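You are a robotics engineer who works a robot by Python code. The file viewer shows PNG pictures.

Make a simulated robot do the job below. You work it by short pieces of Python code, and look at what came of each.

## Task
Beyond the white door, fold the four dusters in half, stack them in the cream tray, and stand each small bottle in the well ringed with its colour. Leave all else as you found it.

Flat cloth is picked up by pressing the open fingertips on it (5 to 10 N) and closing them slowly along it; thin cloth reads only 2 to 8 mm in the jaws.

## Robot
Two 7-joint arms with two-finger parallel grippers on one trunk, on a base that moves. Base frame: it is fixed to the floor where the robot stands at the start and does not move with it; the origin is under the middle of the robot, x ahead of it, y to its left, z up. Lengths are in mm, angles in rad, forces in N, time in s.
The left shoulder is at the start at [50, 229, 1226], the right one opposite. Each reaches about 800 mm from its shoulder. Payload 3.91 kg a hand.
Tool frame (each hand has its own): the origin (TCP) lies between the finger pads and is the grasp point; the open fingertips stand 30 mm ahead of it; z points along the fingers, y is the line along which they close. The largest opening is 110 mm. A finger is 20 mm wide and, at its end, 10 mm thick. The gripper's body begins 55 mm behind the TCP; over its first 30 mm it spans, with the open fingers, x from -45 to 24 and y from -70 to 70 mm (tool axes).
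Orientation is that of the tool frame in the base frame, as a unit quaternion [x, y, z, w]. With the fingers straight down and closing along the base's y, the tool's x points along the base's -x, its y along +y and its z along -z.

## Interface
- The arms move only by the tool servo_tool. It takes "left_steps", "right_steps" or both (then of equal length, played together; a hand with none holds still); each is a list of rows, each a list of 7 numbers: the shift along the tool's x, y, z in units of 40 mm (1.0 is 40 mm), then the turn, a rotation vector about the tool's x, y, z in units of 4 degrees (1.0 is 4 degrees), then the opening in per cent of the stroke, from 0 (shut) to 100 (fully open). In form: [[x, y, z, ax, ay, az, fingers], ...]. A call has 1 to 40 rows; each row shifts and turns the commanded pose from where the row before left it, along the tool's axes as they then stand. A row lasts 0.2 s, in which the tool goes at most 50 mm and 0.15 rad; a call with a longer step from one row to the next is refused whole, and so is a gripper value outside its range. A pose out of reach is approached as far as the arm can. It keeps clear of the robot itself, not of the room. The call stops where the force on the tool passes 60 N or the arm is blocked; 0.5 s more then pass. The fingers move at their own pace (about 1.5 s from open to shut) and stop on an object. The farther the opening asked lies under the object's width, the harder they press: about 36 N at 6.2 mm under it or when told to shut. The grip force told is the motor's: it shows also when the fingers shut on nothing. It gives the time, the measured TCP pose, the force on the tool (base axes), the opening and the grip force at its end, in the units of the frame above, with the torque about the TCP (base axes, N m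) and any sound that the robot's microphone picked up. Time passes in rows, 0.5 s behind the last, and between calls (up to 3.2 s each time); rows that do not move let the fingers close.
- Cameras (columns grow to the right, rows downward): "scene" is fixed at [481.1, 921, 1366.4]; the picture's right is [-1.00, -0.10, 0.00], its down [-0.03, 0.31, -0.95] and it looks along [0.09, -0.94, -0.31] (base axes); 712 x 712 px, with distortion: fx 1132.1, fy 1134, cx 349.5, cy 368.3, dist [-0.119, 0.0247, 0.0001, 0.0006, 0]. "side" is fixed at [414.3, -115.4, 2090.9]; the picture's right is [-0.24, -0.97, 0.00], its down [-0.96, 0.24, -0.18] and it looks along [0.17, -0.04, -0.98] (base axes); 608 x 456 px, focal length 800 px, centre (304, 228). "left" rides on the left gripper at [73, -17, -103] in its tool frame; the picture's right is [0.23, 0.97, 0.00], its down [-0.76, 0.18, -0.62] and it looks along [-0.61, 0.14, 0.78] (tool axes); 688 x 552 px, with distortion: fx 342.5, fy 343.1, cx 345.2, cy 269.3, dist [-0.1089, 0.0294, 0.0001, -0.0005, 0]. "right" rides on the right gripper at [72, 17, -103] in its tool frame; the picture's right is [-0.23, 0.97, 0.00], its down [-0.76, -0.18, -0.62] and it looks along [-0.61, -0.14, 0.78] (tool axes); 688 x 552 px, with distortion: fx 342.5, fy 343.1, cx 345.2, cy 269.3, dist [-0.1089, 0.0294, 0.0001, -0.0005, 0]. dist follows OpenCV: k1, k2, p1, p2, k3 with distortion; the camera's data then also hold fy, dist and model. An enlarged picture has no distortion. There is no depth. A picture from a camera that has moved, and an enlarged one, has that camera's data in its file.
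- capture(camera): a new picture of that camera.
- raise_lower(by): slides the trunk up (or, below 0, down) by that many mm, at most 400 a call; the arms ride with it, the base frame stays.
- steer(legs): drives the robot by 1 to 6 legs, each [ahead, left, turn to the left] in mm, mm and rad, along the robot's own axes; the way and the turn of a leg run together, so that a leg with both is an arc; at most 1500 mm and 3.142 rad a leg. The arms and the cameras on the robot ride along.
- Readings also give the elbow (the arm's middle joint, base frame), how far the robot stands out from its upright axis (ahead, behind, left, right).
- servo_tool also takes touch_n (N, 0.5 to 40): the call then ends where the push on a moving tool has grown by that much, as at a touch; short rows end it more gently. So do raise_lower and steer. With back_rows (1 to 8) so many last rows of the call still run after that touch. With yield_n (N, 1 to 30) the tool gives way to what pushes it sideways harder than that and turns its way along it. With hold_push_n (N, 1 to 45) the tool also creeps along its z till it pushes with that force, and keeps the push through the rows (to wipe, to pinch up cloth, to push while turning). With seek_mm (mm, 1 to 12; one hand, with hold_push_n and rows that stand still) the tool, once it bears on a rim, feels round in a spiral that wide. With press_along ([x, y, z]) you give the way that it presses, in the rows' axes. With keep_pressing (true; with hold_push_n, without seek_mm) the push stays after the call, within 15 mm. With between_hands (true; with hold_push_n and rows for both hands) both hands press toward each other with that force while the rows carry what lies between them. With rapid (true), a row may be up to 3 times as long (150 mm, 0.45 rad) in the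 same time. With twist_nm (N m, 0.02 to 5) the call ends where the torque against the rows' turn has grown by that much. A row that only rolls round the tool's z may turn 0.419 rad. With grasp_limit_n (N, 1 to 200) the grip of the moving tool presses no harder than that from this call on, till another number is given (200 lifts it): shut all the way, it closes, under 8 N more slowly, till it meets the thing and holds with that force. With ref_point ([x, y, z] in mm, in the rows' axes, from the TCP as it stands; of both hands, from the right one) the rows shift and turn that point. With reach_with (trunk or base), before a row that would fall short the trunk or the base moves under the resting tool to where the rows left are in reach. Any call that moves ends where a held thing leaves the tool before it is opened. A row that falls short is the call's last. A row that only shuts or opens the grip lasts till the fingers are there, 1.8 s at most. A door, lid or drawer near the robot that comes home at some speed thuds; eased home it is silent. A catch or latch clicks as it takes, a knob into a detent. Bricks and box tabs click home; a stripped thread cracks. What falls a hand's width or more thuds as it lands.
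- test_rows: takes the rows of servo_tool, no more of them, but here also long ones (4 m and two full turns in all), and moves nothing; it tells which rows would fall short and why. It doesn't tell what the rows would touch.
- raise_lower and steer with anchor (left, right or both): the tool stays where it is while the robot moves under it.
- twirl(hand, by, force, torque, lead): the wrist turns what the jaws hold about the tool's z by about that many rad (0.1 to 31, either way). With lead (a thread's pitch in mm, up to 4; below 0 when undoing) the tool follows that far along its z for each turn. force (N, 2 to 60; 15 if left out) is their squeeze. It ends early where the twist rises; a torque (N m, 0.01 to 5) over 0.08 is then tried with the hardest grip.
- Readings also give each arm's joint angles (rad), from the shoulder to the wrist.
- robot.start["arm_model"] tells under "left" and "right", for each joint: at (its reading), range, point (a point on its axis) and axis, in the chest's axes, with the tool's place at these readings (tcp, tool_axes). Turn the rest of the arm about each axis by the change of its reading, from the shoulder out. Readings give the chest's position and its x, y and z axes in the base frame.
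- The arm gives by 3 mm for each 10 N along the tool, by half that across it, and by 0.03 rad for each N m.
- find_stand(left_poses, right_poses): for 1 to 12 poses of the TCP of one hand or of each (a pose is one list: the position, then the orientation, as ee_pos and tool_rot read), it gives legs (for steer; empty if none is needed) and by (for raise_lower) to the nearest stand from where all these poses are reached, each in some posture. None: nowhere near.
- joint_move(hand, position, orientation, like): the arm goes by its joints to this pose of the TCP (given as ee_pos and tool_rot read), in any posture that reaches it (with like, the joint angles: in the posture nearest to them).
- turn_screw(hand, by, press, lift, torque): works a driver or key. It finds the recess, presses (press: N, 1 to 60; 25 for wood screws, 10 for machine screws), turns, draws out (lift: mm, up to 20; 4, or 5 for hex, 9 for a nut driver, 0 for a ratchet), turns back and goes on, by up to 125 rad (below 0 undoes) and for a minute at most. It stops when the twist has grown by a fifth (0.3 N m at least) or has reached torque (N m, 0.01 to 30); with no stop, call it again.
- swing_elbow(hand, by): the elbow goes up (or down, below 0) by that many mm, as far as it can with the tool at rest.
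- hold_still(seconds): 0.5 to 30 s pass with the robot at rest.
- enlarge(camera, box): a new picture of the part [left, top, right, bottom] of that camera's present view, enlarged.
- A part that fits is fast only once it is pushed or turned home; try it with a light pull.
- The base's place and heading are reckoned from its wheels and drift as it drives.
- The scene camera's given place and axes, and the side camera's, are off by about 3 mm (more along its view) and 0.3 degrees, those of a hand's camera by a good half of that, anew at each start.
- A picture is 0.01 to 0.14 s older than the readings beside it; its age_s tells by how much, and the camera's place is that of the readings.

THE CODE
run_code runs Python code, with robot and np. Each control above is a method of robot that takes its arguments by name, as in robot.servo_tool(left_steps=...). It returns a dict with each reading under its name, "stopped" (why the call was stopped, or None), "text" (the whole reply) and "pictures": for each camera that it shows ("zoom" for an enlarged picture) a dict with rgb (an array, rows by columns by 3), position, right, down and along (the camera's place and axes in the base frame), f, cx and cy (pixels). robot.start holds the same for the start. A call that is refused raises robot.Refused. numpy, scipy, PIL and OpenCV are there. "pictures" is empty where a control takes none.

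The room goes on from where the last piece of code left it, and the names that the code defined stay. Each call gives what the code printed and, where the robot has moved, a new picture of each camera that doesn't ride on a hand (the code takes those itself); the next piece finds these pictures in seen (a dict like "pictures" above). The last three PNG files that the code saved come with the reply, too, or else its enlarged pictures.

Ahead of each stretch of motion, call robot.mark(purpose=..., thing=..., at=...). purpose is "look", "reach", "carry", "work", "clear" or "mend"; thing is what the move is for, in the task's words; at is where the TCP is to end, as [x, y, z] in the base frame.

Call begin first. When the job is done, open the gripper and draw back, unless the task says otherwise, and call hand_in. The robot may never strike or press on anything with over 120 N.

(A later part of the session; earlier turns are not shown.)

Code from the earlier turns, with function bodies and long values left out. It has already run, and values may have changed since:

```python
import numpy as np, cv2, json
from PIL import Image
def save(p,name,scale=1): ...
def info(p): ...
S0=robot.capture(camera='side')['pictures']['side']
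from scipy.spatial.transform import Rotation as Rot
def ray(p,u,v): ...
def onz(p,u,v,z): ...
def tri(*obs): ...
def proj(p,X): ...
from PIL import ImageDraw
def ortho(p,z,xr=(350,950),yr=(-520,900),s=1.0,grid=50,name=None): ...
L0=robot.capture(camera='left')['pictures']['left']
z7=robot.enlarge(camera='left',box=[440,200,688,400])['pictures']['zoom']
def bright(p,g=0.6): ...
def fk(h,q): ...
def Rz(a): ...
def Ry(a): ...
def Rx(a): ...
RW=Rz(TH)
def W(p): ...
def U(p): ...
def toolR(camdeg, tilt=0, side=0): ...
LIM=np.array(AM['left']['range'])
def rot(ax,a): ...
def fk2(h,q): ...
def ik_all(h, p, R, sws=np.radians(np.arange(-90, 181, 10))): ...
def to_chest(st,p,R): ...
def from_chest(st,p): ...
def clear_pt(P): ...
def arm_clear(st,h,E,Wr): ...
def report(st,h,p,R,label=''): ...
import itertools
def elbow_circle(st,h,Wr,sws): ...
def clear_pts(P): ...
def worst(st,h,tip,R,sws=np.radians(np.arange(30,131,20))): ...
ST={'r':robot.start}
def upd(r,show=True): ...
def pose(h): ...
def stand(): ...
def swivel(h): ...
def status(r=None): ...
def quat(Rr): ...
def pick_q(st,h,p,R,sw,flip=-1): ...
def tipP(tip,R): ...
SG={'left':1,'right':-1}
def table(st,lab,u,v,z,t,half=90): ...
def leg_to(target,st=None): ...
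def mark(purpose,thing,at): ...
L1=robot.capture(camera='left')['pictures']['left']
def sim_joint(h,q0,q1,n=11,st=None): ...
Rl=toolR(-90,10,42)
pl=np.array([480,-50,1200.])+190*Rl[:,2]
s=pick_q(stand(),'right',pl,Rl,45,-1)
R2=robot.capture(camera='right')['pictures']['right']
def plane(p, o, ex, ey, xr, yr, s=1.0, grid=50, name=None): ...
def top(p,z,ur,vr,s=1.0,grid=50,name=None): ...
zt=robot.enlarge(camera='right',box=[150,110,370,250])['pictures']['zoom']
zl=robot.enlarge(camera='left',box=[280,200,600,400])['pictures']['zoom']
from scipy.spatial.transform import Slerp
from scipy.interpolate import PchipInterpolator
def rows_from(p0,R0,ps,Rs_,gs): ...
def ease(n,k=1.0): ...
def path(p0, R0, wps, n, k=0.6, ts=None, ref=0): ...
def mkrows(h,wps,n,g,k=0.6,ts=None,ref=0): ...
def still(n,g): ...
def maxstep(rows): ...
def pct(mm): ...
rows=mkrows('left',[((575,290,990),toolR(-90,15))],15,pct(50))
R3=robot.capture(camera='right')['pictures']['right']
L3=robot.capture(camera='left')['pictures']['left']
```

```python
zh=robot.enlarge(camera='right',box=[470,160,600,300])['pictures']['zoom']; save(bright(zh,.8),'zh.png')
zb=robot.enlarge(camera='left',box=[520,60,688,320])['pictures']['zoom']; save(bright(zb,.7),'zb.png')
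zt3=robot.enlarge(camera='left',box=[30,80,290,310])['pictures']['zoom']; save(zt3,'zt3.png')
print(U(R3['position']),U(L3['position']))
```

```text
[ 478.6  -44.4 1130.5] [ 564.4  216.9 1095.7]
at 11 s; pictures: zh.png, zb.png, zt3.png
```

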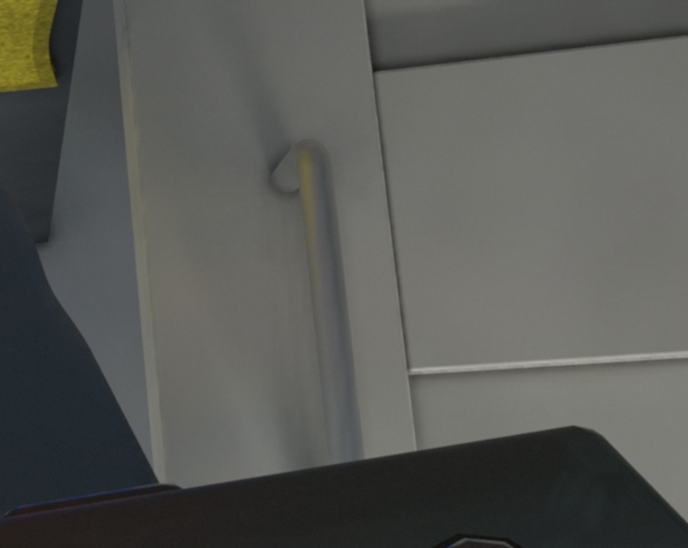

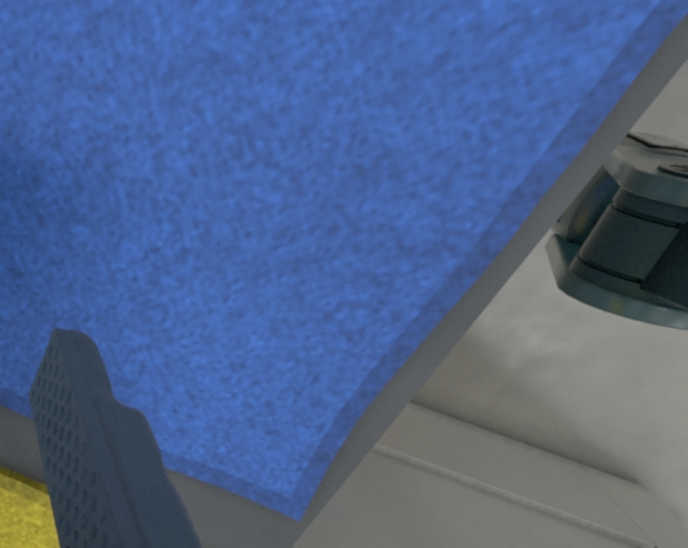

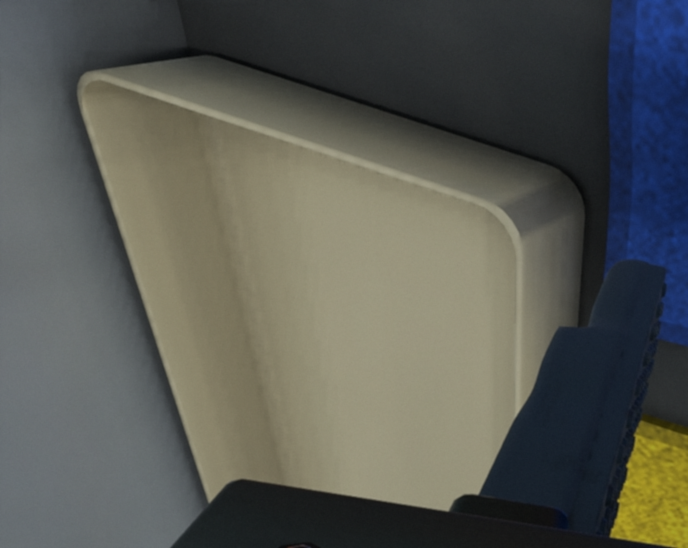

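```python
def rray(p,u,v):
    o,d=ray(p,u,v); return U(o),U(d)
def onplane(p,u,v,ax,val):
    o,d=rray(p,u,v); return o+d*(val-o[ax])/d[ax]
def rtri(*obs):
    x,e=tri(*obs); return U(x),e
foot=onplane(zh,289,176,1,615); print('foot',foot)
print('bar', onplane(zh,311,156,0,foot[0]), onplane(zh,311,156,2,foot[2]), onplane(zh,346,455,0,foot[0]))
print('door edge',onplane(zh,150,450,1,615),onplane(zh,160,450,1,615))
for z in (20,100,200,300): print('base',z,onplane(zb,548,242,2,z),onplane(zb,560,288,2,z),onplane(zb,688,328,2,z),onplane(zb,615,185,2,z))
print('door foot',onplane(zb,412,403,2,10),onplane(zb,640,484,2,10))
print('rim near-right',rtri((zt,374,241),(zt3,506,214),(zl,116,189)))
print('rim far-right',rtri((zt,77,292),(zt3,88,75)))
print('rim near-left',rtri((zt,585,416),(z7,667,345)))
print('rim far-left',rtri((zt,382,440),(z7,478,497)))
print('blue corner',rtri((zt,455,199),(zl,211,148)),'yellow',rtri((zt,497,233),(zl,273,160),(z7,323,229)),rtri((zt,625,377),(zl,594,256)))
for nm,p in (('t1.png',L3),('t2.png',R2),('t3.png',L1)):
    top(bright(p,.9),893,(640,880),(260,660),2.5,grid=20,name=nm)
```

```text
foot [321.5 615.  924.7]
bar [321.5 573.7 929.3] [317.9 587.8 924.7] [ 321.5  570.7 1067.4]
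door edge [ 395.1  615.  1055.5] [ 390.6  615.  1055.7]
base 20 [-75.2 356.7  20. ] [-131.5  406.8   20. ] [-308.9  406.8   20. ] [-95.1 272.6  20. ]
base 100 [-27.6 346.3 100. ] [-79.8 392.7 100. ] [-243.9  392.7  100. ] [-46.  268.5 100. ]
base 200 [ 31.9 333.3 200. ] [-15.1 375.  200. ] [-162.7  375.   200. ] [ 15.3 263.3 200. ]
base 300 [ 91.3 320.3 300. ] [ 49.6 357.4 300. ] [-81.5 357.4 300. ] [ 76.6 258.1 300. ]
door foot [-78.9 637.7  10. ] [-456.3  646.8   10. ]
rim near-right (array([688.8, 321.2, 887.3]), [2.9, 0.4, 3.1])
rim far-right (array([844.8, 323.7, 884.4]), [0.3, 0.3])
rim near-left (array([686.5, 605.5, 888.2]), [4.0, 4.0])
rim far-left (array([841.4, 603.4, 889.3]), [3.3, 3.3])
blue corner (array([675.2, 376.6, 841.6]), [1.2, 1.2]) yellow (array([671.7, 415.9, 841.7]), [2.8, 1.0, 2.6]) (array([672.1, 666.4, 841.3]), [2.2, 2.2])
at 11 s; pictures: t1.png, t2.png, t3.png
```

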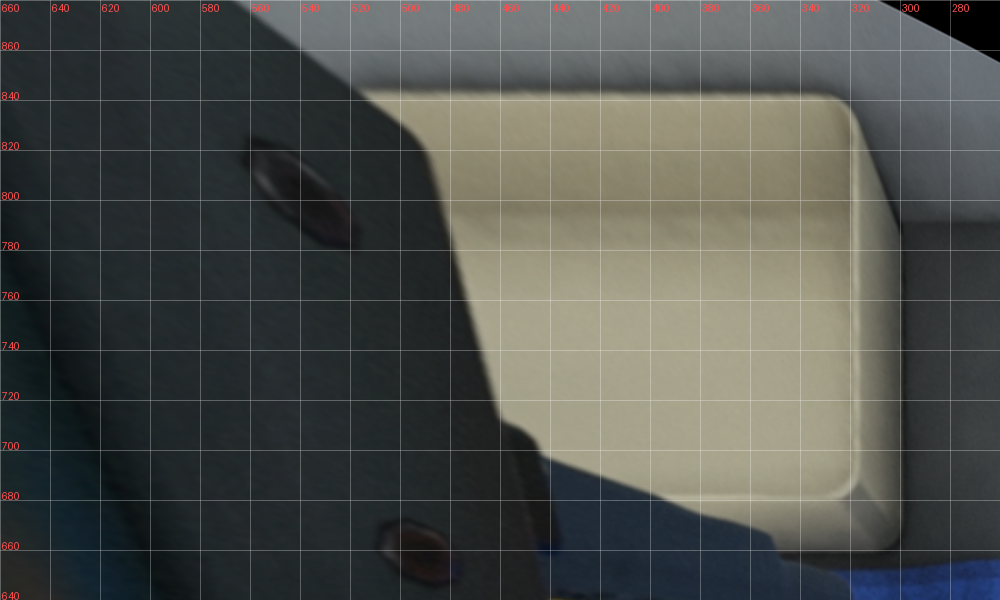

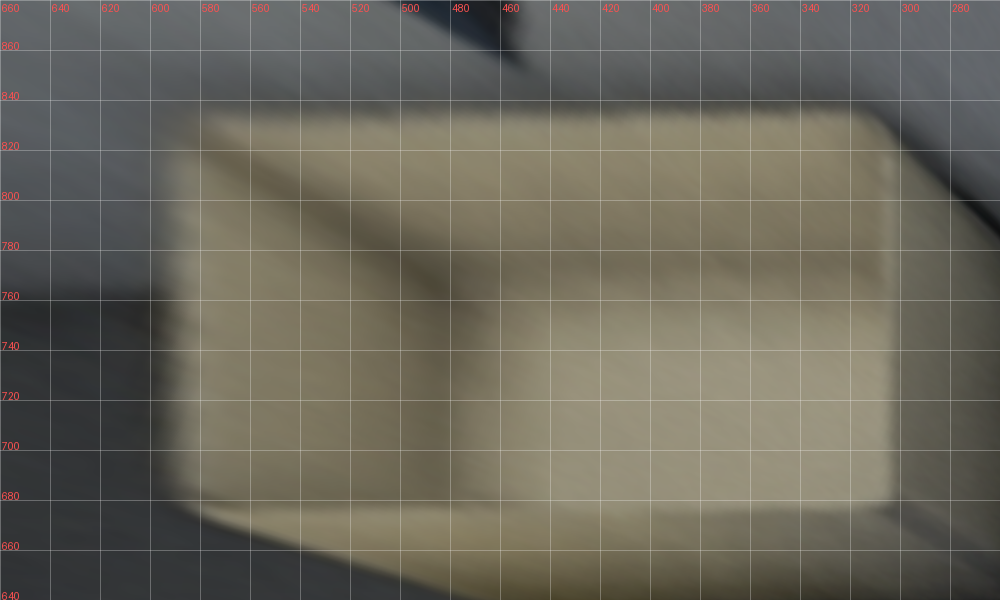

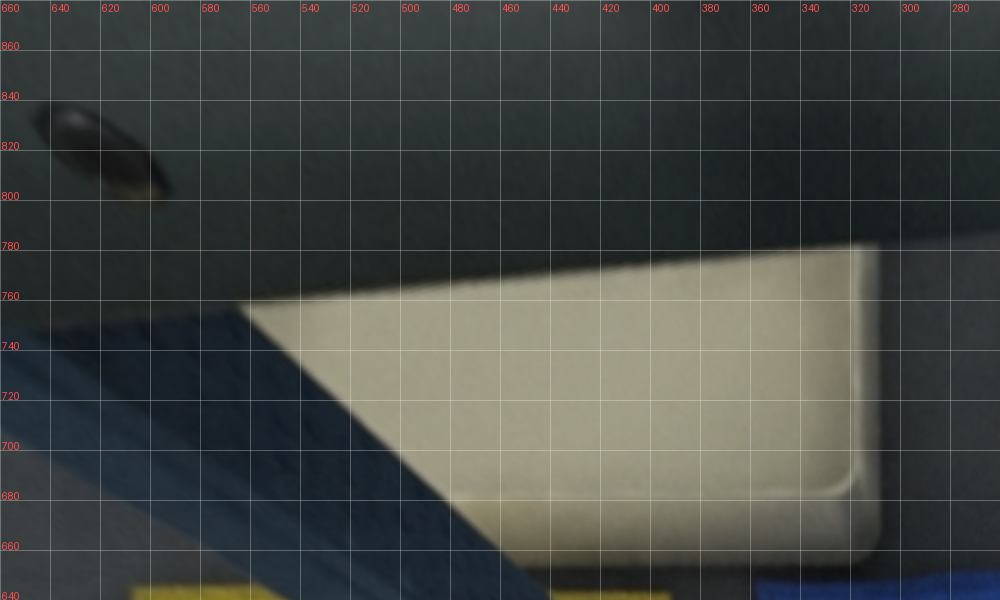

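```python
def clear_pts(P):
    P=np.asarray(P,float)
    dw=P[...,1]+497; db=862-P[...,0]
    dd=np.hypot(np.maximum(P[...,0]-394,0),np.maximum(np.maximum(615-P[...,1],0),P[...,1]-660))
    dh=np.sqrt((P[...,0]-321)**2+np.maximum(572-P[...,1],0)**2+np.maximum(np.maximum(P[...,2]-1190,915-P[...,2]),0)**2)-10
    return np.minimum(np.minimum(dw,db),np.minimum(dd,dh))
clear_pt=lambda P: float(clear_pts(P))
TV=464
poses=[((775,1045),25),((820,965),30),((820,1000),30),((718,855),15),((718,890),15),((705,950),15)]
Rs={t:toolR(-90,t) for t in (0,10,15,20,25,30)}
SW=np.array([10,25,35,50,90,110,125])
for umax in (200,240,280):
    res=[]
    for v,psi,z in itertools.product(range(0,260,20),np.radians(range(0,51,5)),(1130,1200,1272)):
        st=(umax,v,psi,z); c=np.full(len(SW),1e9);Dm=0
        for (pu,pz),t in poses:
            D,cl=worst(st,'left',(pu,TV+88,pz),Rs[t],np.radians(SW)); c=np.minimum(c,cl); Dm=max(Dm,D)
            D,cl=worst(st,'right',(pu,TV-88,pz),Rs[t]); Dm=max(Dm,D)
            if Dm>595: break
        if Dm<=595: res.append((c,(umax,v,round(np.degrees(psi)),z,round(Dm))))
    for i,sw in enumerate(SW):
        res.sort(key=lambda x:-x[0][i]); print(umax,'sw',sw,[(int(c[i]),s) for c,s in res[:2]])
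```

```text
200 sw 10 [(38, (200, 140, 20, 1130, 583)), (37, (200, 140, 25, 1130, 594))]
200 sw 25 [(5, (200, 140, 25, 1130, 594)), (3, (200, 140, 20, 1130, 583))]
200 sw 35 [(-13, (200, 140, 25, 1130, 594)), (-16, (200, 140, 25, 1200, 592))]
200 sw 50 [(-38, (200, 140, 25, 1130, 594)), (-38, (200, 140, 25, 1200, 592))]
200 sw 90 [(-58, (200, 140, 20, 1272, 592)), (-62, (200, 160, 20, 1130, 568))]
200 sw 110 [(-42, (200, 140, 25, 1200, 592)), (-53, (200, 140, 20, 1272, 592))]
200 sw 125 [(-26, (200, 140, 25, 1200, 592)), (-34, (200, 140, 25, 1130, 594))]
240 sw 10 [(74, (240, 80, 25, 1130, 586)), (72, (240, 80, 25, 1272, 595))]
240 sw 25 [(36, (240, 80, 25, 1130, 586)), (34, (240, 80, 25, 1272, 595))]
240 sw 35 [(13, (240, 80, 25, 1130, 586)), (12, (240, 80, 25, 1272, 595))]
240 sw 50 [(-14, (240, 80, 25, 1130, 586)), (-16, (240, 80, 25, 1272, 595))]
240 sw 90 [(-30, (240, 80, 25, 1272, 595)), (-32, (240, 100, 25, 1272, 579))]
240 sw 110 [(-10, (240, 80, 25, 1272, 595)), (-14, (240, 80, 25, 1200, 585))]
240 sw 125 [(2, (240, 80, 25, 1272, 595)), (1, (240, 80, 25, 1200, 585))]
280 sw 10 [(90, (280, 40, 30, 1130, 582)), (90, (280, 40, 30, 1200, 580))]
280 sw 25 [(64, (280, 40, 30, 1272, 593)), (59, (280, 40, 30, 1130, 582))]
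280 sw 35 [(42, (280, 40, 30, 1272, 593)), (36, (280, 40, 30, 1130, 582))]
280 sw 50 [(13, (280, 40, 30, 1272, 593)), (6, (280, 40, 30, 1130, 582))]
280 sw 90 [(-15, (280, 40, 30, 1272, 593)), (-27, (280, 60, 30, 1272, 580))]
280 sw 110 [(19, (280, 40, 30, 1272, 593)), (2, (280, 60, 30, 1272, 580))]
280 sw 125 [(31, (280, 40, 30, 1272, 593)), (26, (280, 40, 30, 1200, 580))]
at 11 s; pictures: none, as the robot has not moved
```

```python
def jac(h,q):
    p,R,*_=fk2(h,q); J=np.zeros((6,7))
    for i in range(7):
        dq=np.array(q,float);dq[i]+=1e-5;p2,R2,*_=fk2(h,dq)
        J[:3,i]=(p2-p)/1e-5/1000;J[3:,i]=Rot.from_matrix(R2@R.T).as_rotvec()/1e-5
    return J
def sim_rows(h,rows,q=None,st=None,verbose=True):
    st=st or stand(); q=np.array(ST['r'][h+'_joint angles'] if q is None else q,float); p,R,*_=fk2(h,q); cm=1e9; mm=9
    for row in rows:
        p=p+R@(np.array(row[:3])*40); R=R@Rot.from_rotvec(np.radians(4*np.array(row[3:6]))).as_matrix()
        for it in range(6):
            pc,Rc,S,E,Wr=fk2(h,q); e=np.r_[(p-pc)/1000,Rot.from_matrix(R@Rc.T).as_rotvec()]; J=jac(h,q)
            q=q+J.T@np.linalg.solve(J@J.T+1e-6*np.eye(6),e)
        pc,Rc,S,E,Wr=fk2(h,q); cm=min(cm,arm_clear(st,h,E,Wr)); mm=min(mm,(q-LIM[:,0]).min(),(LIM[:,1]-q).min())
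    if verbose: print('sim',h,np.round(q,2).tolist(),'E',from_chest(st,E),'min clear',int(cm),'min margin',round(mm,2),'D',int(np.linalg.norm(Wr-S)))
    return q
rows=mkrows('right',[((520,60,1040),toolR(-90,0))],10,pct(50)); print(maxstep(rows)); sim_rows('right',rows)
mark('reach','blue duster',(520,60,1040))
r=upd(robot.servo_tool(right_steps=rows))
R4=robot.capture(camera='right')['pictures']['right']; save(bright(R4,.7),'right.png',1.4)
```

```text
(np.float64(8.7), np.float64(0.097))
sim right [1.11, 0.52, -1.12, 1.8, 1.21, -1.85, -0.34] E [ 405.6 -208.4 1155.4] min clear 151 min margin 0.16 D 410
  > right joints allow a turn about the tool's z of: [3.316, -2.618]
t 13.4 stand [ 69.9 129.7] 5.4 1270 [560.0, 300.0, 440.0, 440.0]
  left tcp [575.2 290.1 990.6] tip [583.  290.  961.6] z [0.261, -0.003, -0.965] F [-0.6  0.1 -0.1] open 49.7 0.0 
     elbow [ 355.5  531.2 1235.2] sw,D (94, 444) [1.45, 0.54, -1.72, 1.64, -1.92, 1.24, -0.49]
  right tcp [ 519.6   59.9 1040.3] tip [ 519.7   59.8 1010.3] z [0.001, -0.001, -1.0] F [0.1 0.5 0.7] open 49.7 0.0 
     elbow [ 411.3 -214.8 1171.9] sw,D (70, 409) [1.18, 0.55, -1.21, 1.8, 1.28, -1.78, -0.31]
at 13 s; pictures: scene, side, right.png
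```

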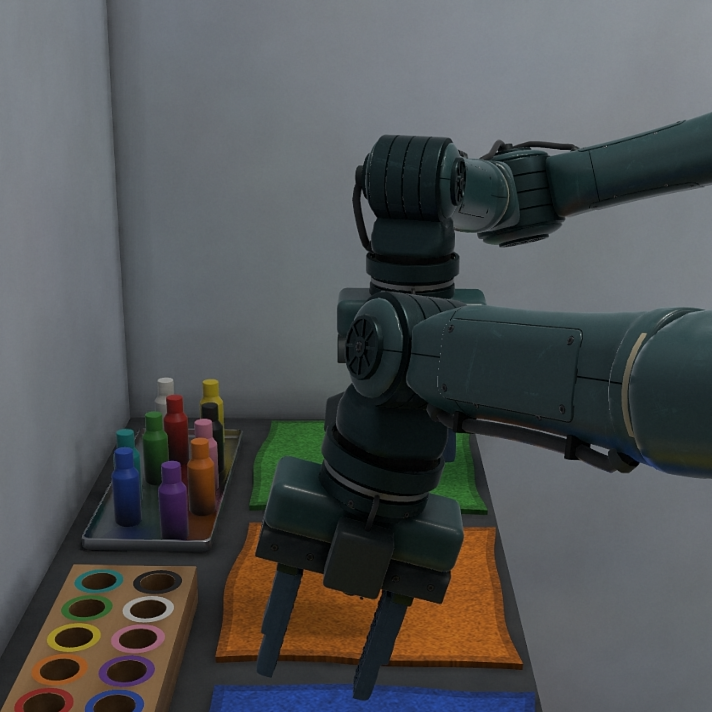

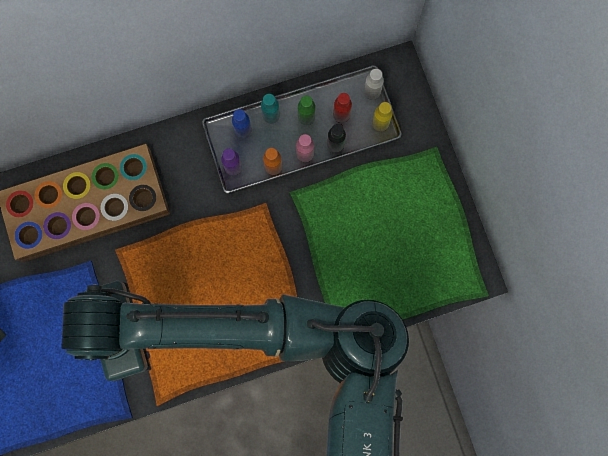

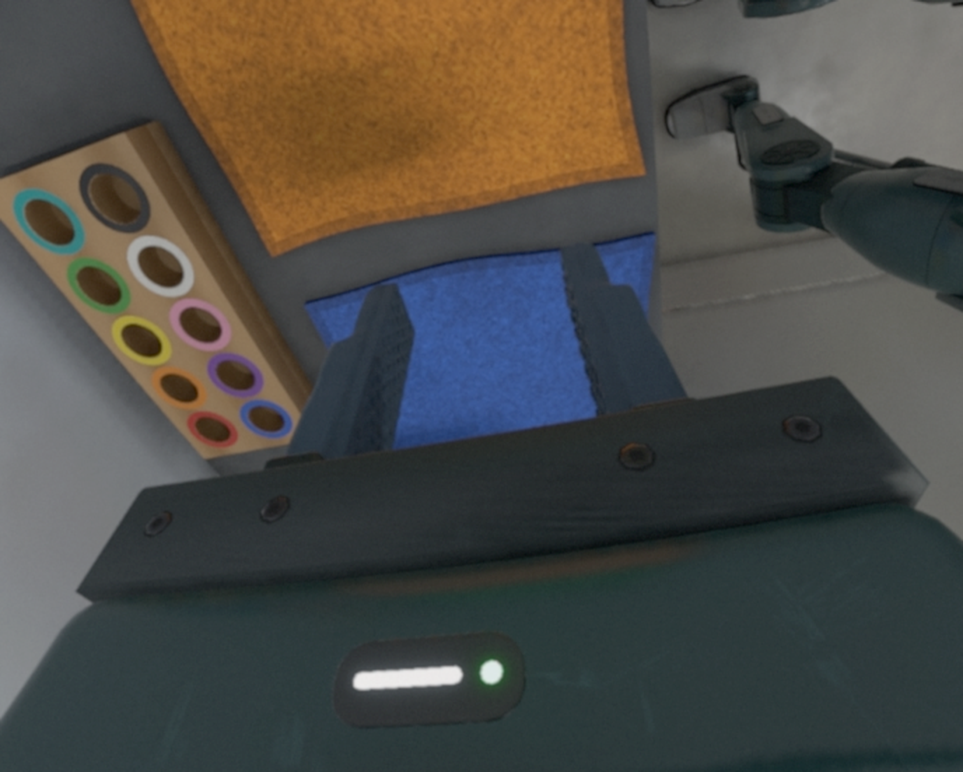

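```python
for v in (215,240,265):
    print(v,'thigh front/mid',onplane(R4,688,165,1,v),'knee',onplane(R4,540,140,1,v))
print('toe',onplane(R4,476,87,2,15),onplane(R4,465,3,2,15),'heel',onplane(R4,541,65,2,15))
poses=[((775,1045),12),((820,965),26),((820,1000),26),((770,900),15),((716,855),3),((716,890),3),((716,950),3)]
Rs={t:toolR(-90,t) for _,t in poses}
SW=np.array([35,50,70,90,110,125])
for umax in (220,250,280):
    res=[]
    for v,psi,z in itertools.product(range(0,200,10),np.radians(range(10,46,3)),(1150,1200,1272)):
        st=(umax,v,psi,z); c=np.full(len(SW),1e9);Dm=0
        for (pu,pz),t in poses:
            D,cl=worst(st,'left',(pu,TV+88,pz),Rs[t],np.radians(SW)); c=np.minimum(c,cl); Dm=max(Dm,D)
            if Dm>600: break
            D,cl=worst(st,'right',(pu,TV-88,pz),Rs[t]); Dm=max(Dm,D)
            if Dm>600: break
        if Dm<=600: res.append((c,(umax,v,round(np.degrees(psi)),z,round(Dm))))
    res.sort(key=lambda x:-x[0].min())
    for c,s in res[:4]: print(c.round(),s)
```

```text
215 thigh front/mid [130.8 215.  769.7] knee [241.2 215.  611.9]
240 thigh front/mid [ 89.8 240.  728.6] knee [212.3 240.  553.3]
265 thigh front/mid [ 48.8 265.  687.4] knee [183.5 265.  494.8]
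toe [159.3 259.8  15. ] [181.   34.6  15. ] heel [-38.3 235.1  15. ]
[34. 17.  3. -1.  9. 22.] (220, 120, 25, 1200, 599)
[36. 18.  2. -3.  4. 18.] (220, 110, 22, 1200, 598)
[24.  8. -4. -5.  1. 14.] (220, 140, 25, 1272, 600)
[27. 10. -4. -8. -0. 13.] (220, 130, 25, 1200, 596)
[60. 43. 27. 22. 31. 45.] (250, 80, 28, 1200, 599)
[62. 42. 26. 21. 29. 42.] (250, 70, 25, 1200, 600)
[49. 32. 18. 17. 23. 35.] (250, 100, 28, 1272, 599)
[52. 34. 18. 13. 23. 36.] (250, 90, 28, 1200, 595)
[71. 58. 41. 36. 47. 64.] (280, 50, 31, 1200, 597)
[71. 57. 39. 34. 46. 61.] (280, 40, 28, 1200, 598)
[67. 48. 33. 35. 39. 51.] (280, 70, 31, 1272, 597)
[68. 47. 31. 31. 35. 48.] (280, 60, 28, 1272, 598)
at 13 s; pictures: none, as the robot has not moved
```

```python
def outline(p,z,ur,vr,col,s=1.0):
    I=np.array(top(p,z,ur,vr,s,grid=0)); hsv=cv2.cvtColor(cv2.GaussianBlur(I,(3,3),0),cv2.COLOR_RGB2HSV)
    H={'blue':(104,125),'orange':(5,19),'green':(40,75),'yellow':(21,35)}[col]
    m=((hsv[...,0]>=H[0])&(hsv[...,0]<=H[1])&(hsv[...,1]>(140 if col=='blue' else 110))&(hsv[...,2]>(70 if col=='blue' else 30))).astype('uint8')
    m=cv2.morphologyEx(m,cv2.MORPH_OPEN,np.ones((3,3)))
    n,lab,stt,_=cv2.connectedComponentsWithStats(m); m=lab==1+np.argmax(stt[1:,4])
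    us=ur[1]-np.arange(m.shape[0])/s; vs=vr[1]-np.arange(m.shape[1])/s
    return m,us,vs
def edges(p,z,ur,vr,col,vlist,ulist):
    m,us,vs=outline(p,z,ur,vr,col)
    a=[];b_=[]
    for v in vlist:
        k=us[m[:,np.argmin(abs(vs-v))]]; a.append((v,int(k.min()),int(k.max())) if len(k) else (v,None))
    for u in ulist:
        k=vs[m[np.argmin(abs(us-u))]]; b_.append((u,int(k.min()),int(k.max())) if len(k) else (u,None))
    print(' at v:',a); print(' at u:',b_)
for nm,p in (('S0',S0),('L0',L0),('L1',L1),('L3',L3),('R2',R2),('R3',R3)):
    print(nm); edges(p,844,(400,700),(90,400),'blue',[135,160,200,250,300,335,360],[445,500,550,600,660])
ims=[top(p,844,(400,700),(90,400),1.5,grid=50) for p in (S0,L1,L3)]
Image.fromarray(np.hstack([np.array(i) for i in ims])).save('o1.png')
```

```text
S0
 at v: [(135, 584, 672), (160, 594, 671), (200, 589, 677), (250, 549, 681), (300, 528, 532), (335, None), (360, None)]
 at u: [(445, None), (500, None), (550, 248, 295), (600, 114, 282), (660, 117, 266)]
L0
 at v: [(135, 422, 671), (160, 426, 670), (200, 429, 676), (250, 429, 680), (300, 432, 641), (335, 431, 656), (360, 428, 675)]
 at u: [(445, 129, 374), (500, 125, 373), (550, 119, 370), (600, 119, 366), (660, 122, 369)]
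L1
 at v: [(135, 496, 667), (160, 488, 648), (200, 475, 675), (250, 459, 680), (300, 441, 671), (335, 431, 672), (360, 427, 672)]
 at u: [(445, 289, 377), (500, 128, 375), (550, 123, 374), (600, 123, 369), (660, 127, 370)]
L3
 at v: [(135, None), (160, None), (200, 427, 593), (250, 426, 678), (300, 429, 674), (335, 429, 672), (360, 425, 648)]
 at u: [(445, 175, 379), (500, 177, 360), (550, 190, 375), (600, 202, 371), (660, 215, 344)]
R2
 at v: [(135, 610, 669), (160, 538, 668), (200, 430, 673), (250, 430, 675), (300, 432, 665), (335, 431, 665), (360, 427, 666)]
 at u: [(445, 188, 371), (500, 172, 370), (550, 157, 369), (600, 139, 362), (660, 126, 363)]
R3
 at v: [(135, None), (160, 662, 669), (200, 546, 673), (250, 429, 678), (300, 432, 667), (335, 431, 669), (360, 427, 670)]
 at u: [(445, 230, 372), (500, 214, 371), (550, 199, 368), (600, 182, 362), (660, 161, 369)]
at 13 s; pictures: o1.png
```

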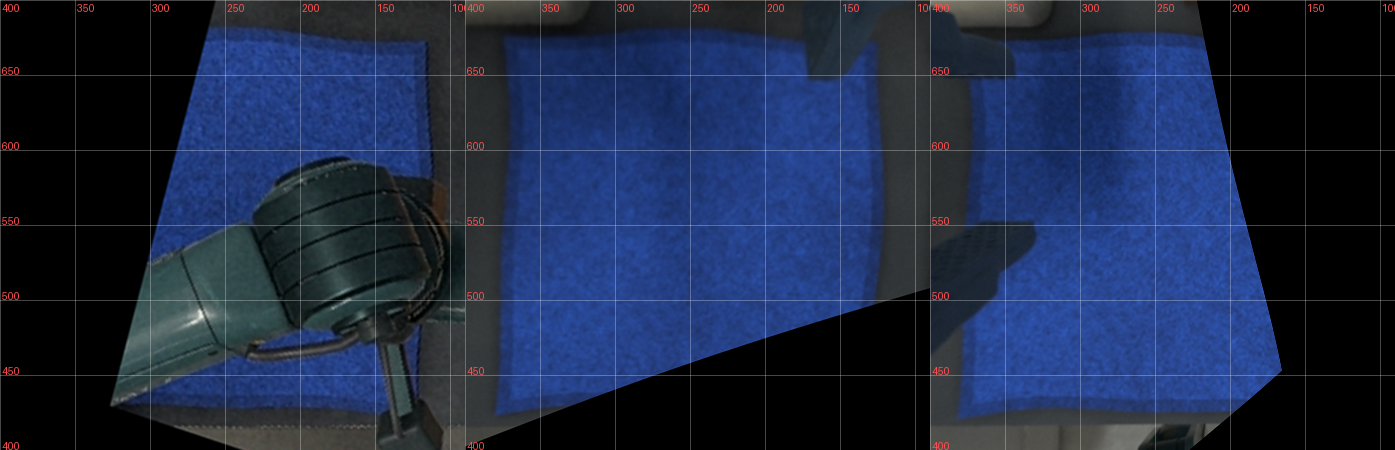

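```python
def pair(c,tilt=0,yaw=0,half=90):
    # tips of both hands about centre c; yaw in deg
    Y=Rz(np.radians(yaw)); R=Y@toolR(-90,tilt)
    return {h:(np.array(c,float)+Y@[0,SG[h]*half,0],R) for h in('left','right')}
def sim_seq(st,qs,wps,n,lab='',ts=None):
    out={}
    for h in qs:
        p,R,*_=fk2(h,qs[h]); p0=from_chest(st,p); R0=Rz(st[2])@R
        ps,Rs_=path(p0,R0,[w[h] for w in wps],n,ref=30,ts=ts); rows=rows_from(p0,R0,ps,Rs_,[0]*n)
        print(lab,end=' '); out[h]=sim_rows(h,rows,qs[h],st)
    return out
def carry_pose(stA,stB,w):
    # hand poses at stand A that become w at stand B
    return {h:(from_chest(stA,to_chest(stB,*w[h])[0]),Rz(stA[2]-stB[2])@w[h][1]) for h in w}
st=stand()
for Tst in [(240,100,np.radians(27),st[3]),(250,100,np.radians(27),st[3])]:
  for sw in (122,):
    qs={'left':pick_q(st,'left',*pose('left'),sw,1)['q'],'right':np.array(ST['r']['right_joint angles'])}
    print(np.round(qs['left'],2).tolist(),pick_q(st,'left',*pose('left'),sw,1)['Eroom'])
    qs=sim_seq(st,qs,[pair((550,248,900)),pair((550,248,845))],12,'down')
    cp=carry_pose(st,Tst,pair((765,TV,1040),12)); print(cp['left'][0],cp['right'][0])
    qs=sim_seq(st,qs,[pair((550,248,980),5),cp],14,'lift')
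    qs=sim_seq(Tst,qs,[pair((815,TV,975),26)],8,'touch')
    qs=sim_seq(Tst,qs,[pair((765,TV,900),15),pair((716,TV,855),3)],10,'lay')
    qs=sim_seq(Tst,qs,[pair((716,TV,950),3)],5,'out')
```

```text
[1.82, 0.41, -2.23, 1.65, -1.64, 0.89, -0.41] [ 371.6  497.  1329.2]
down sim left [1.55, 0.41, -2.25, 1.37, -1.44, 0.89, -0.74] E [ 376.6  498.3 1251.1] min clear 35 min margin 0.31 D 496
down sim right [1.02, 0.18, -1.4, 1.23, 1.04, -1.45, -0.44] E [ 408.4 -103.1 1111.5] min clear 230 min margin 0.23 D 521
[ 725.   359.1 1040. ] [ 658.8  191.7 1040. ]
lift sim left [1.69, 0.25, -1.99, 0.72, -1.19, 1.2, -1.63] E [ 394.4  451.2 1297. ] min clear 16 min margin 0.32 D 584
lift sim right [1.39, -0.04, -1.27, 0.93, 1.03, -1.67, -0.21] E [ 442.4  -34.4 1221. ] min clear 183 min margin 0.27 D 562
touch sim left [1.52, 0.22, -1.95, 0.63, -1.23, 0.85, -1.68] E [ 430.6  509.7 1246.9] min clear 39 min margin 0.58 D 592
touch sim right [1.31, -0.05, -1.42, 0.86, 0.82, -1.44, -0.16] E [ 639.6   84.6 1193. ] min clear 80 min margin 0.36 D 570
lay sim left [1.34, 0.14, -2.03, 0.45, -1.21, 1.1, -1.76] E [ 435.4  485.4 1190. ] min clear 50 min margin 0.42 D 603
lay sim right [1.1, -0.13, -1.34, 0.69, 1.0, -1.38, -0.28] E [ 605.4   97.1 1137.3] min clear 81 min margin 0.27 D 587
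out sim left [1.57, 0.28, -2.04, 0.78, -1.22, 1.19, -1.6] E [ 419.   525.6 1259.6] min clear 30 min margin 0.49 D 579
out sim right [1.22, -0.05, -1.28, 0.93, 1.06, -1.59, -0.18] E [ 633.4   81.8 1170.6] min clear 95 min margin 0.29 D 563
[1.82, 0.41, -2.23, 1.65, -1.64, 0.89, -0.41] [ 371.6  497.  1329.2]
down sim left [1.55, 0.41, -2.25, 1.37, -1.44, 0.89, -0.74] E [ 376.6  498.3 1251.1] min clear 35 min margin 0.31 D 496
down sim right [1.02, 0.18, -1.4, 1.23, 1.04, -1.45, -0.44] E [ 408.4 -103.1 1111.5] min clear 230 min margin 0.23 D 521
[ 715.7  362.7 1040. ] [ 649.5  195.3 1040. ]
lift sim left [1.71, 0.3, -2.0, 0.82, -1.2, 1.18, -1.59] E [ 389.1  465.7 1302.9] min clear 16 min margin 0.32 D 575
lift sim right [1.38, -0.03, -1.27, 0.98, 1.03, -1.68, -0.17] E [ 442.4  -36.8 1218.4] min clear 192 min margin 0.27 D 557
touch sim left [1.54, 0.27, -1.97, 0.74, -1.26, 0.83, -1.62] E [ 430.6  523.3 1253.6] min clear 28 min margin 0.57 D 582
touch sim right [1.3, -0.03, -1.42, 0.91, 0.81, -1.46, -0.13] E [ 650.9   81.6 1191.1] min clear 80 min margin 0.34 D 564
lay sim left [1.37, 0.21, -2.05, 0.6, -1.23, 1.07, -1.69] E [ 435.6  504.3 1199.8] min clear 37 min margin 0.51 D 594
lay sim right [1.09, -0.12, -1.35, 0.75, 1.0, -1.39, -0.23] E [ 617.    92.5 1133.8] min clear 81 min margin 0.28 D 582
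out sim left [1.59, 0.32, -2.06, 0.86, -1.23, 1.17, -1.57] E [ 420.2  536.  1265.8] min clear 21 min margin 0.5 D 570
out sim right [1.22, -0.04, -1.28, 0.98, 1.06, -1.6, -0.15] E [ 643.9   79.5 1167.9] min clear 95 min margin 0.3 D 557
at 13 s; pictures: none, as the robot has not moved
```

```python
def both(wps,n,g,k=0.6,ts=None):
    out={}
    if ts is None:
        ws=np.zeros(len(wps))
        for h in('left','right'):
            p0,R0=pose(h); P=np.array([p0+30*R0[:,2]]+[w[h][0] for w in wps]); RR=Rot.from_matrix(np.array([R0]+[w[h][1] for w in wps]))
            ws=np.maximum(ws,np.maximum(np.linalg.norm(np.diff(P,axis=0),axis=1),300*(RR[:-1].inv()*RR[1:]).magnitude()))
        ts=np.r_[0,np.cumsum(ws+1e-6)]/(ws+1e-6).sum()
    for h in('left','right'): out[h+'_steps']=mkrows(h,[w[h] for w in wps],n,g,k,ts,ref=30)
    return out
def hands(names=('left','right'),g=0.8,scale=1):
    out={}
    for c in names:
        out[c]=robot.capture(camera=c)['pictures'][c]; save(bright(out[c],g),c+'.png',scale)
    return out
mark('reach','blue duster',(550,338,886))
r=upd(robot.swing_elbow(hand='left',by=95))
rows=both([pair((550,248,905)),pair((549.5,248,856))],11,pct(50))
for h in('left','right'): print(maxstep(rows[h+'_steps'])); sim_rows(h,rows[h+'_steps'])
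t=robot.test_rows(**rows); print(t['text'])
if 'every row is in reach' in t['text']:
    r=upd(robot.servo_tool(**rows)); H=hands()
```

```text
t 14.6 stand [ 69.9 129.4] 5.4 1270 [560.0, 300.0, 410.0, 440.0]
  left tcp [575.1 289.8 991. ] tip [583.  289.7 962.1] z [0.264, -0.003, -0.965] F [-0.3  0.1  0.2] open 49.7 0.1 
     elbow [ 371.9  495.9 1332.1] sw,D (123, 443) [1.83, 0.4, -2.24, 1.65, -1.63, 0.88, -0.4]
  right tcp [ 519.7   59.5 1040.4] tip [ 519.8   59.5 1010.4] z [0.003, -0.0, -1.0] F [0.2 0.3 0.1] open 49.7 0.1 
     elbow [ 411.2 -215.4 1174.1] sw,D (71, 409) [1.19, 0.55, -1.22, 1.8, 1.28, -1.78, -0.31]
(np.float64(17.0), np.float64(0.042))
sim left [1.58, 0.41, -2.26, 1.4, -1.42, 0.9, -0.74] E [ 376.4  499.4 1260.1] min clear 35 min margin 0.31 D 492
(np.float64(23.7), np.float64(0.001))
sim right [1.04, 0.19, -1.4, 1.26, 1.06, -1.47, -0.42] E [ 411.1 -106.4 1116.6] min clear 230 min margin 0.24 D 516
every row is in reach
  > left joints allow a turn about the tool's z of: [2.269, -3.84]
  > right joints allow a turn about the tool's z of: [4.014, -2.618]
t 17.3 stand [ 69.9 129.8] 5.4 1271 [560.0, 300.0, 420.0, 340.0]
  left tcp [548.5 338.4 885.7] tip [548.5 338.4 855.7] z [0.001, -0.001, -1.0] F [-0.1  0.   0.2] open 49.7 0.0 
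     elbow [ 371.8  507.9 1251. ] sw,D (119, 491) [1.54, 0.44, -2.19, 1.4, -1.48, 0.94, -0.72]
  right tcp [548.5 158.  885. ] tip [548.4 158.  855. ] z [-0.003, 0.0, -1.0] F [0.3 0.2 0.1] open 49.7 0.1 
     elbow [ 409.7 -106.3 1114. ] sw,D (68, 517) [1.03, 0.19, -1.39, 1.26, 1.04, -1.48, -0.44]
at 17 s; pictures: scene, side, left.png, right.png
```

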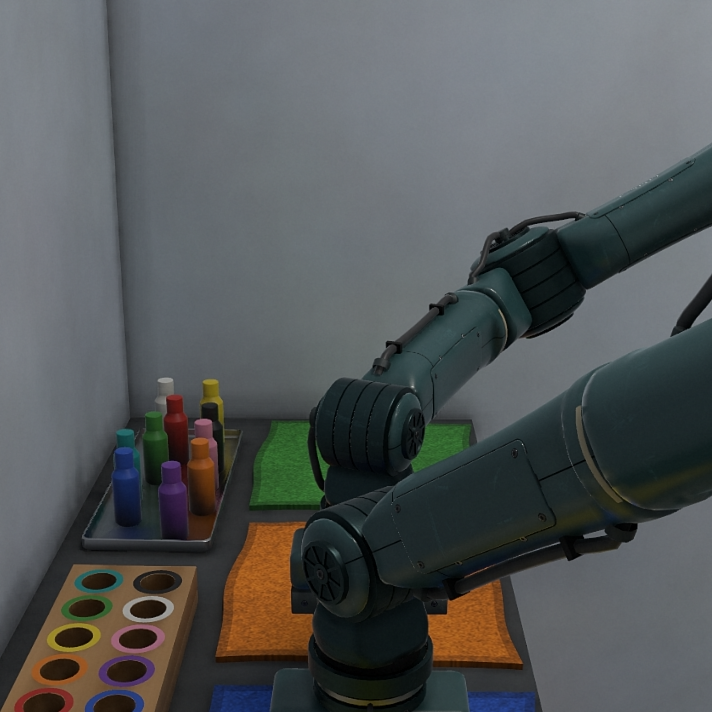

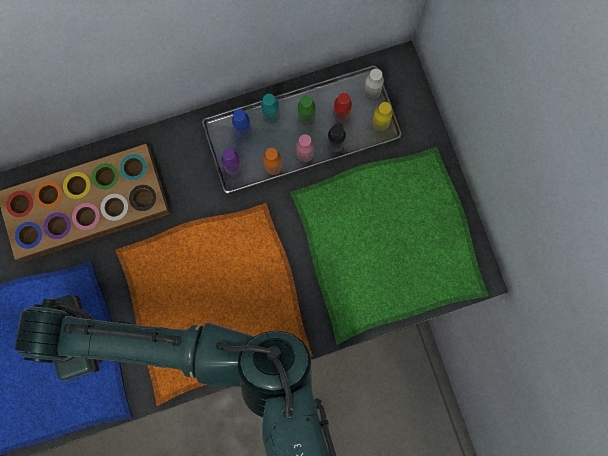

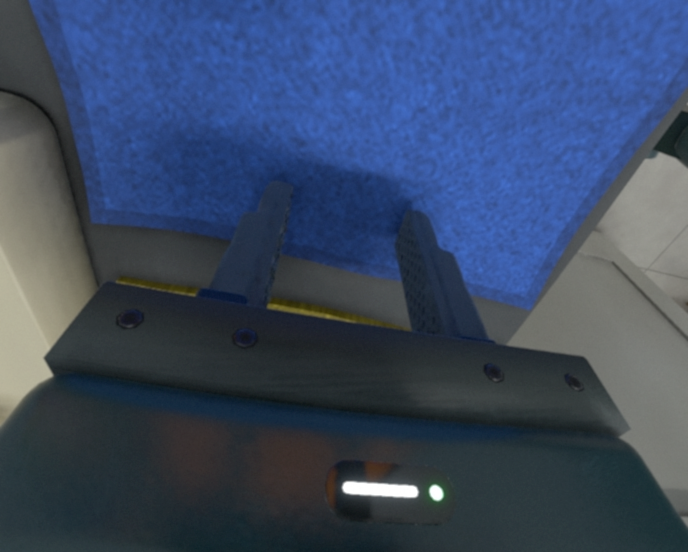

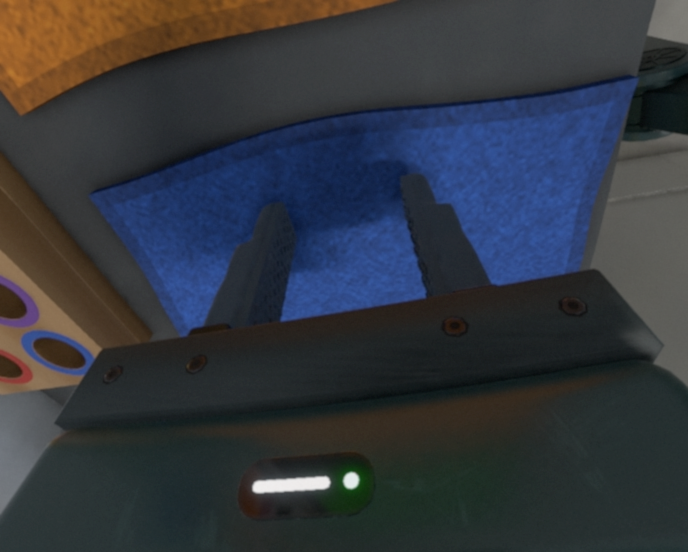

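```python
for z in (840,844,848):
    a1,a2=onplane(H['left'],91,223,2,z),onplane(H['left'],531,310,2,z); b1,b2=onplane(H['right'],91,194,2,z),onplane(H['right'],637,77,2,z)
    print(z,'left',a1,a2,(a1+a2)/2,round(np.linalg.norm(a1-a2)),'| right',b1,b2,(b1+b2)/2,round(np.linalg.norm(b1-b2)))
```

```text
840 left [677.  381.2 840. ] [415.1 384.9 840. ] [546.1 383.1 840. ] 262 | right [671.  126.4 840. ] [420.4 129.2 840. ] [545.7 127.8 840. ] 251
844 left [674.  378.1 844. ] [419.2 381.7 844. ] [546.6 379.9 844. ] 255 | right [667.3 125.3 844. ] [423.4 128.  844. ] [545.4 126.7 844. ] 244
848 left [671. 375. 848.] [423.2 378.5 848. ] [547.1 376.8 848. ] 248 | right [663.6 124.2 848. ] [426.5 126.8 848. ] [545.  125.5 848. ] 237
at 17 s; pictures: none, as the robot has not moved
```

```python
mark('work','blue duster',(547,338,870))
rows={h+'_steps':mkrows(h,[(pose(h)[0]+[-1,0,-5],toolR(-90,0))],2,pct(50))+still(6,pct(50)) for h in('left','right')}
r=upd(robot.servo_tool(**rows,hold_push_n=7))
```

```text
> left joints allow a turn about the tool's z of: [2.269, -3.84]
  > right joints allow a turn about the tool's z of: [4.014, -2.618]
t 19.3 stand [ 69.1 129.4] 5.4 1271 [560.0, 300.0, 420.0, 330.0]
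  left tcp [547.8 338.6 872.3] tip [547.7 338.7 842.3] z [-0.004, 0.002, -1.0] F [-1.1  1.1  6.8] open 49.5 0.0 
     elbow [ 373.5  502.7 1241. ] sw,D (119, 498) [1.51, 0.43, -2.19, 1.37, -1.48, 0.93, -0.74]
  right tcp [547.9 158.3 869.9] tip [548.  158.3 839.9] z [0.003, -0.0, -1.0] F [ 0.5 -0.9  6.9] open 49.7 0.5 
     elbow [ 406.2 -101.8 1108. ] sw,D (68, 523) [1.0, 0.17, -1.4, 1.22, 1.02, -1.44, -0.44]
at 19 s; pictures: scene, side
```

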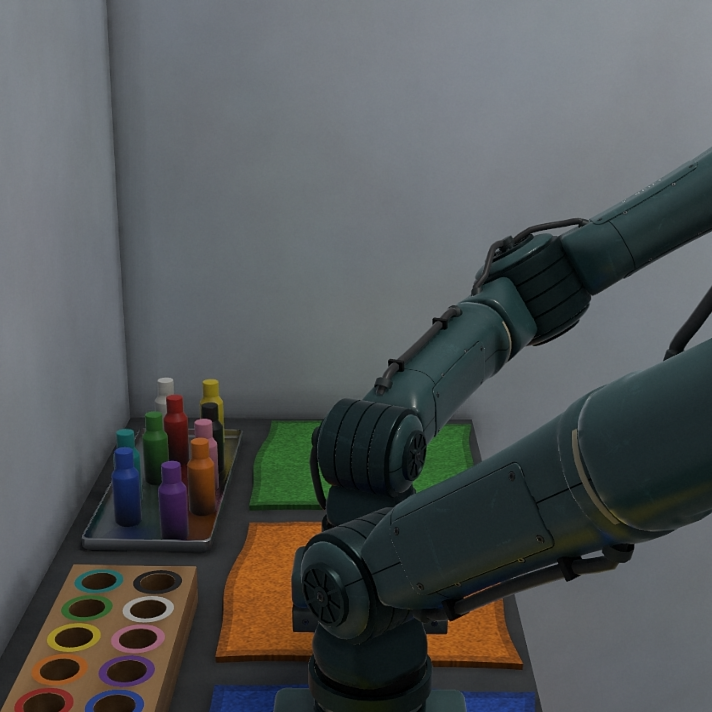

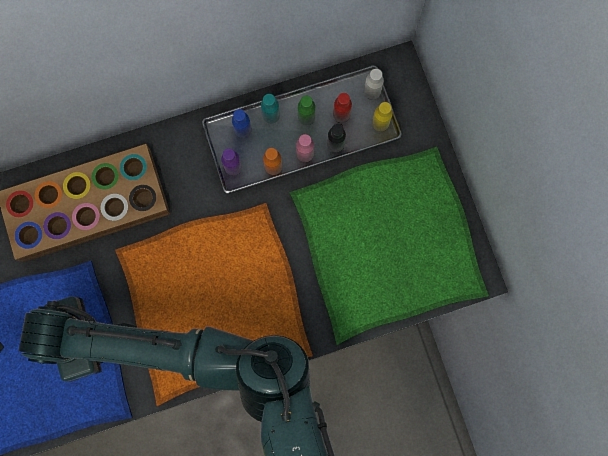

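```python
gs=list(np.linspace(pct(50),0,13)[1:])+[0,0]
cl=[[0,0,0,0,0,0,float(g)] for g in gs]
r=upd(robot.servo_tool(left_steps=cl,right_steps=cl,hold_push_n=7)); H=hands()
```

```text
> left joints allow a turn about the tool's z of: [2.269, -3.84]
  > right joints allow a turn about the tool's z of: [4.014, -2.618]
t 24.7 stand [ 69.3 129.4] 5.4 1271 [560.0, 300.0, 420.0, 330.0]
  left tcp [548.5 338.  872.2] tip [548.3 337.9 842.2] z [-0.006, -0.003, -1.0] F [ 0.5 -0.5  7.8] open 4.5 35.7 
     elbow [ 372.4  502.8 1240. ] sw,D (118, 498) [1.5, 0.43, -2.19, 1.36, -1.48, 0.93, -0.75]
  right tcp [547.2 158.7 869.9] tip [547.2 158.8 839.9] z [0.0, 0.006, -1.0] F [-0.2  0.9  6.4] open 4.3 35.9 
     elbow [ 406.2 -102.8 1108. ] sw,D (68, 522) [1.0, 0.18, -1.39, 1.22, 1.02, -1.44, -0.44]
at 25 s; pictures: scene, side, left.png, right.png
```

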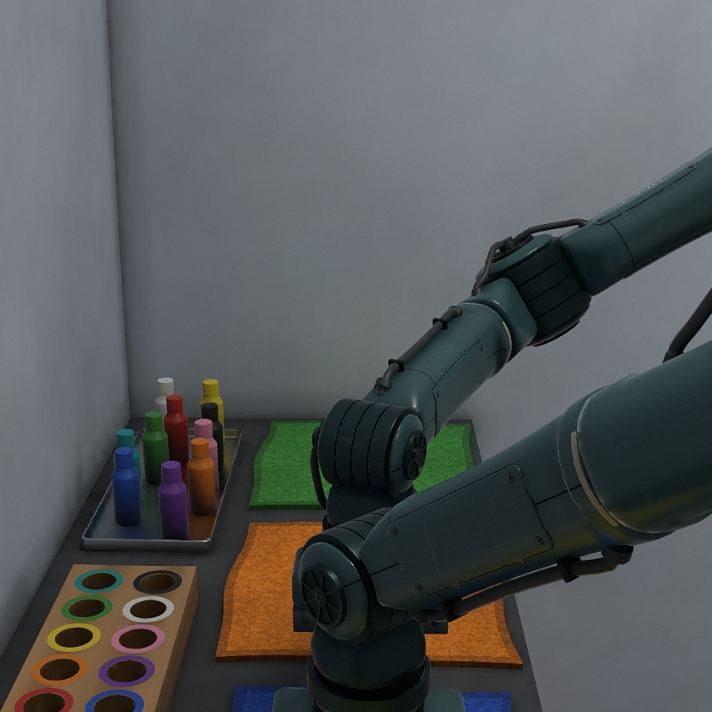

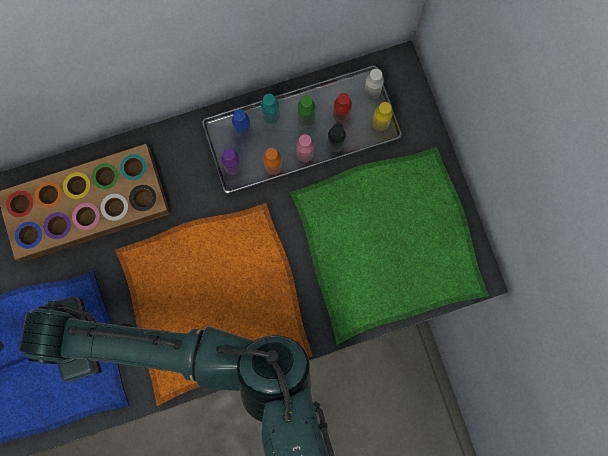

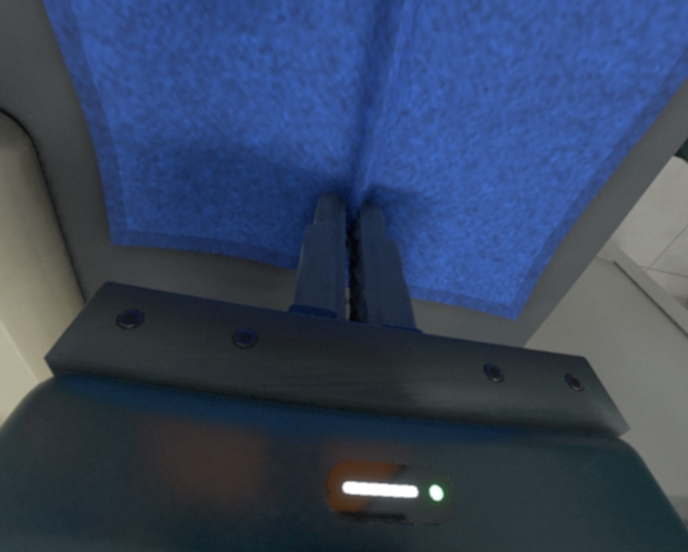

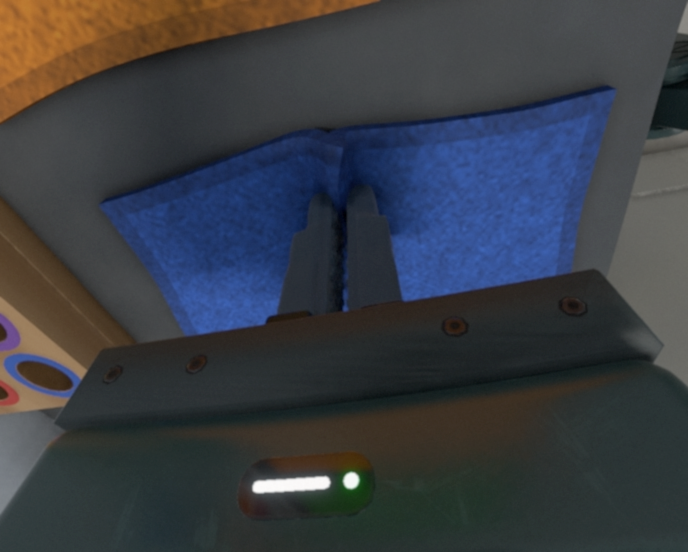

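```python
for z in (843,):
    a1,a2=onplane(H['left'],111,246,2,z),onplane(H['left'],517,320,2,z); b1,b2=onplane(H['right'],101,206,2,z),onplane(H['right'],615,88,2,z)
    print(z,'left',a1,a2,(a1+a2)/2,round(np.linalg.norm(a1-a2)),'| right',b1,b2,(b1+b2)/2,round(np.linalg.norm(b1-b2)))
mark('work','blue duster',(600,335,1020))
rows=both([pair((552,248,905)),pair((605,245,990),0,-4)],11,0)
for h in('left','right'): print(maxstep(rows[h+'_steps'])); sim_rows(h,rows[h+'_steps'])
r=upd(robot.servo_tool(**rows)); H=hands()
```

```text
843 left [656.8 378.4 843. ] [434.5 382.  843. ] [545.7 380.2 843. ] 222 | right [651.8 127.2 843. ] [440.4 128.3 843. ] [546.1 127.8 843. ] 211
(np.float64(19.1), np.float64(0.013))
sim left [1.72, 0.4, -2.05, 1.25, -1.29, 1.22, -0.98] E [ 376.5  493.7 1306.4] min clear 29 min margin 0.38 D 518
(np.float64(18.3), np.float64(0.013))
sim right [1.25, 0.16, -1.25, 1.21, 1.18, -1.7, -0.44] E [ 437.6  -97.6 1179.6] min clear 200 min margin 0.31 D 525
  > left joints allow a turn about the tool's z of: [1.92, -4.014]
  > right joints allow a turn about the tool's z of: [3.665, -2.618]
t 27.3 stand [ 70.2 130. ] 5.4 1271 [620.0, 300.0, 410.0, 330.0]
  left tcp [ 610.2  334.6 1016.6] tip [610.3 334.8 986.6] z [0.005, 0.007, -1.0] F [-0.  -0.6 -0.1] open 4.3 36.9 
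     elbow [ 376.   496.4 1303. ] sw,D (114, 515) [1.71, 0.41, -2.04, 1.26, -1.32, 1.23, -0.95]
  right tcp [ 599.3  156.  1017. ] tip [599.3 155.8 987. ] z [-0.0, -0.006, -1.0] F [-0.1  0.9  0.3] open 4.3 35.7 
     elbow [ 437.9  -94.3 1176. ] sw,D (66, 525) [1.24, 0.16, -1.24, 1.2, 1.16, -1.7, -0.45]
at 28 s; pictures: scene, side, left.png, right.png
```

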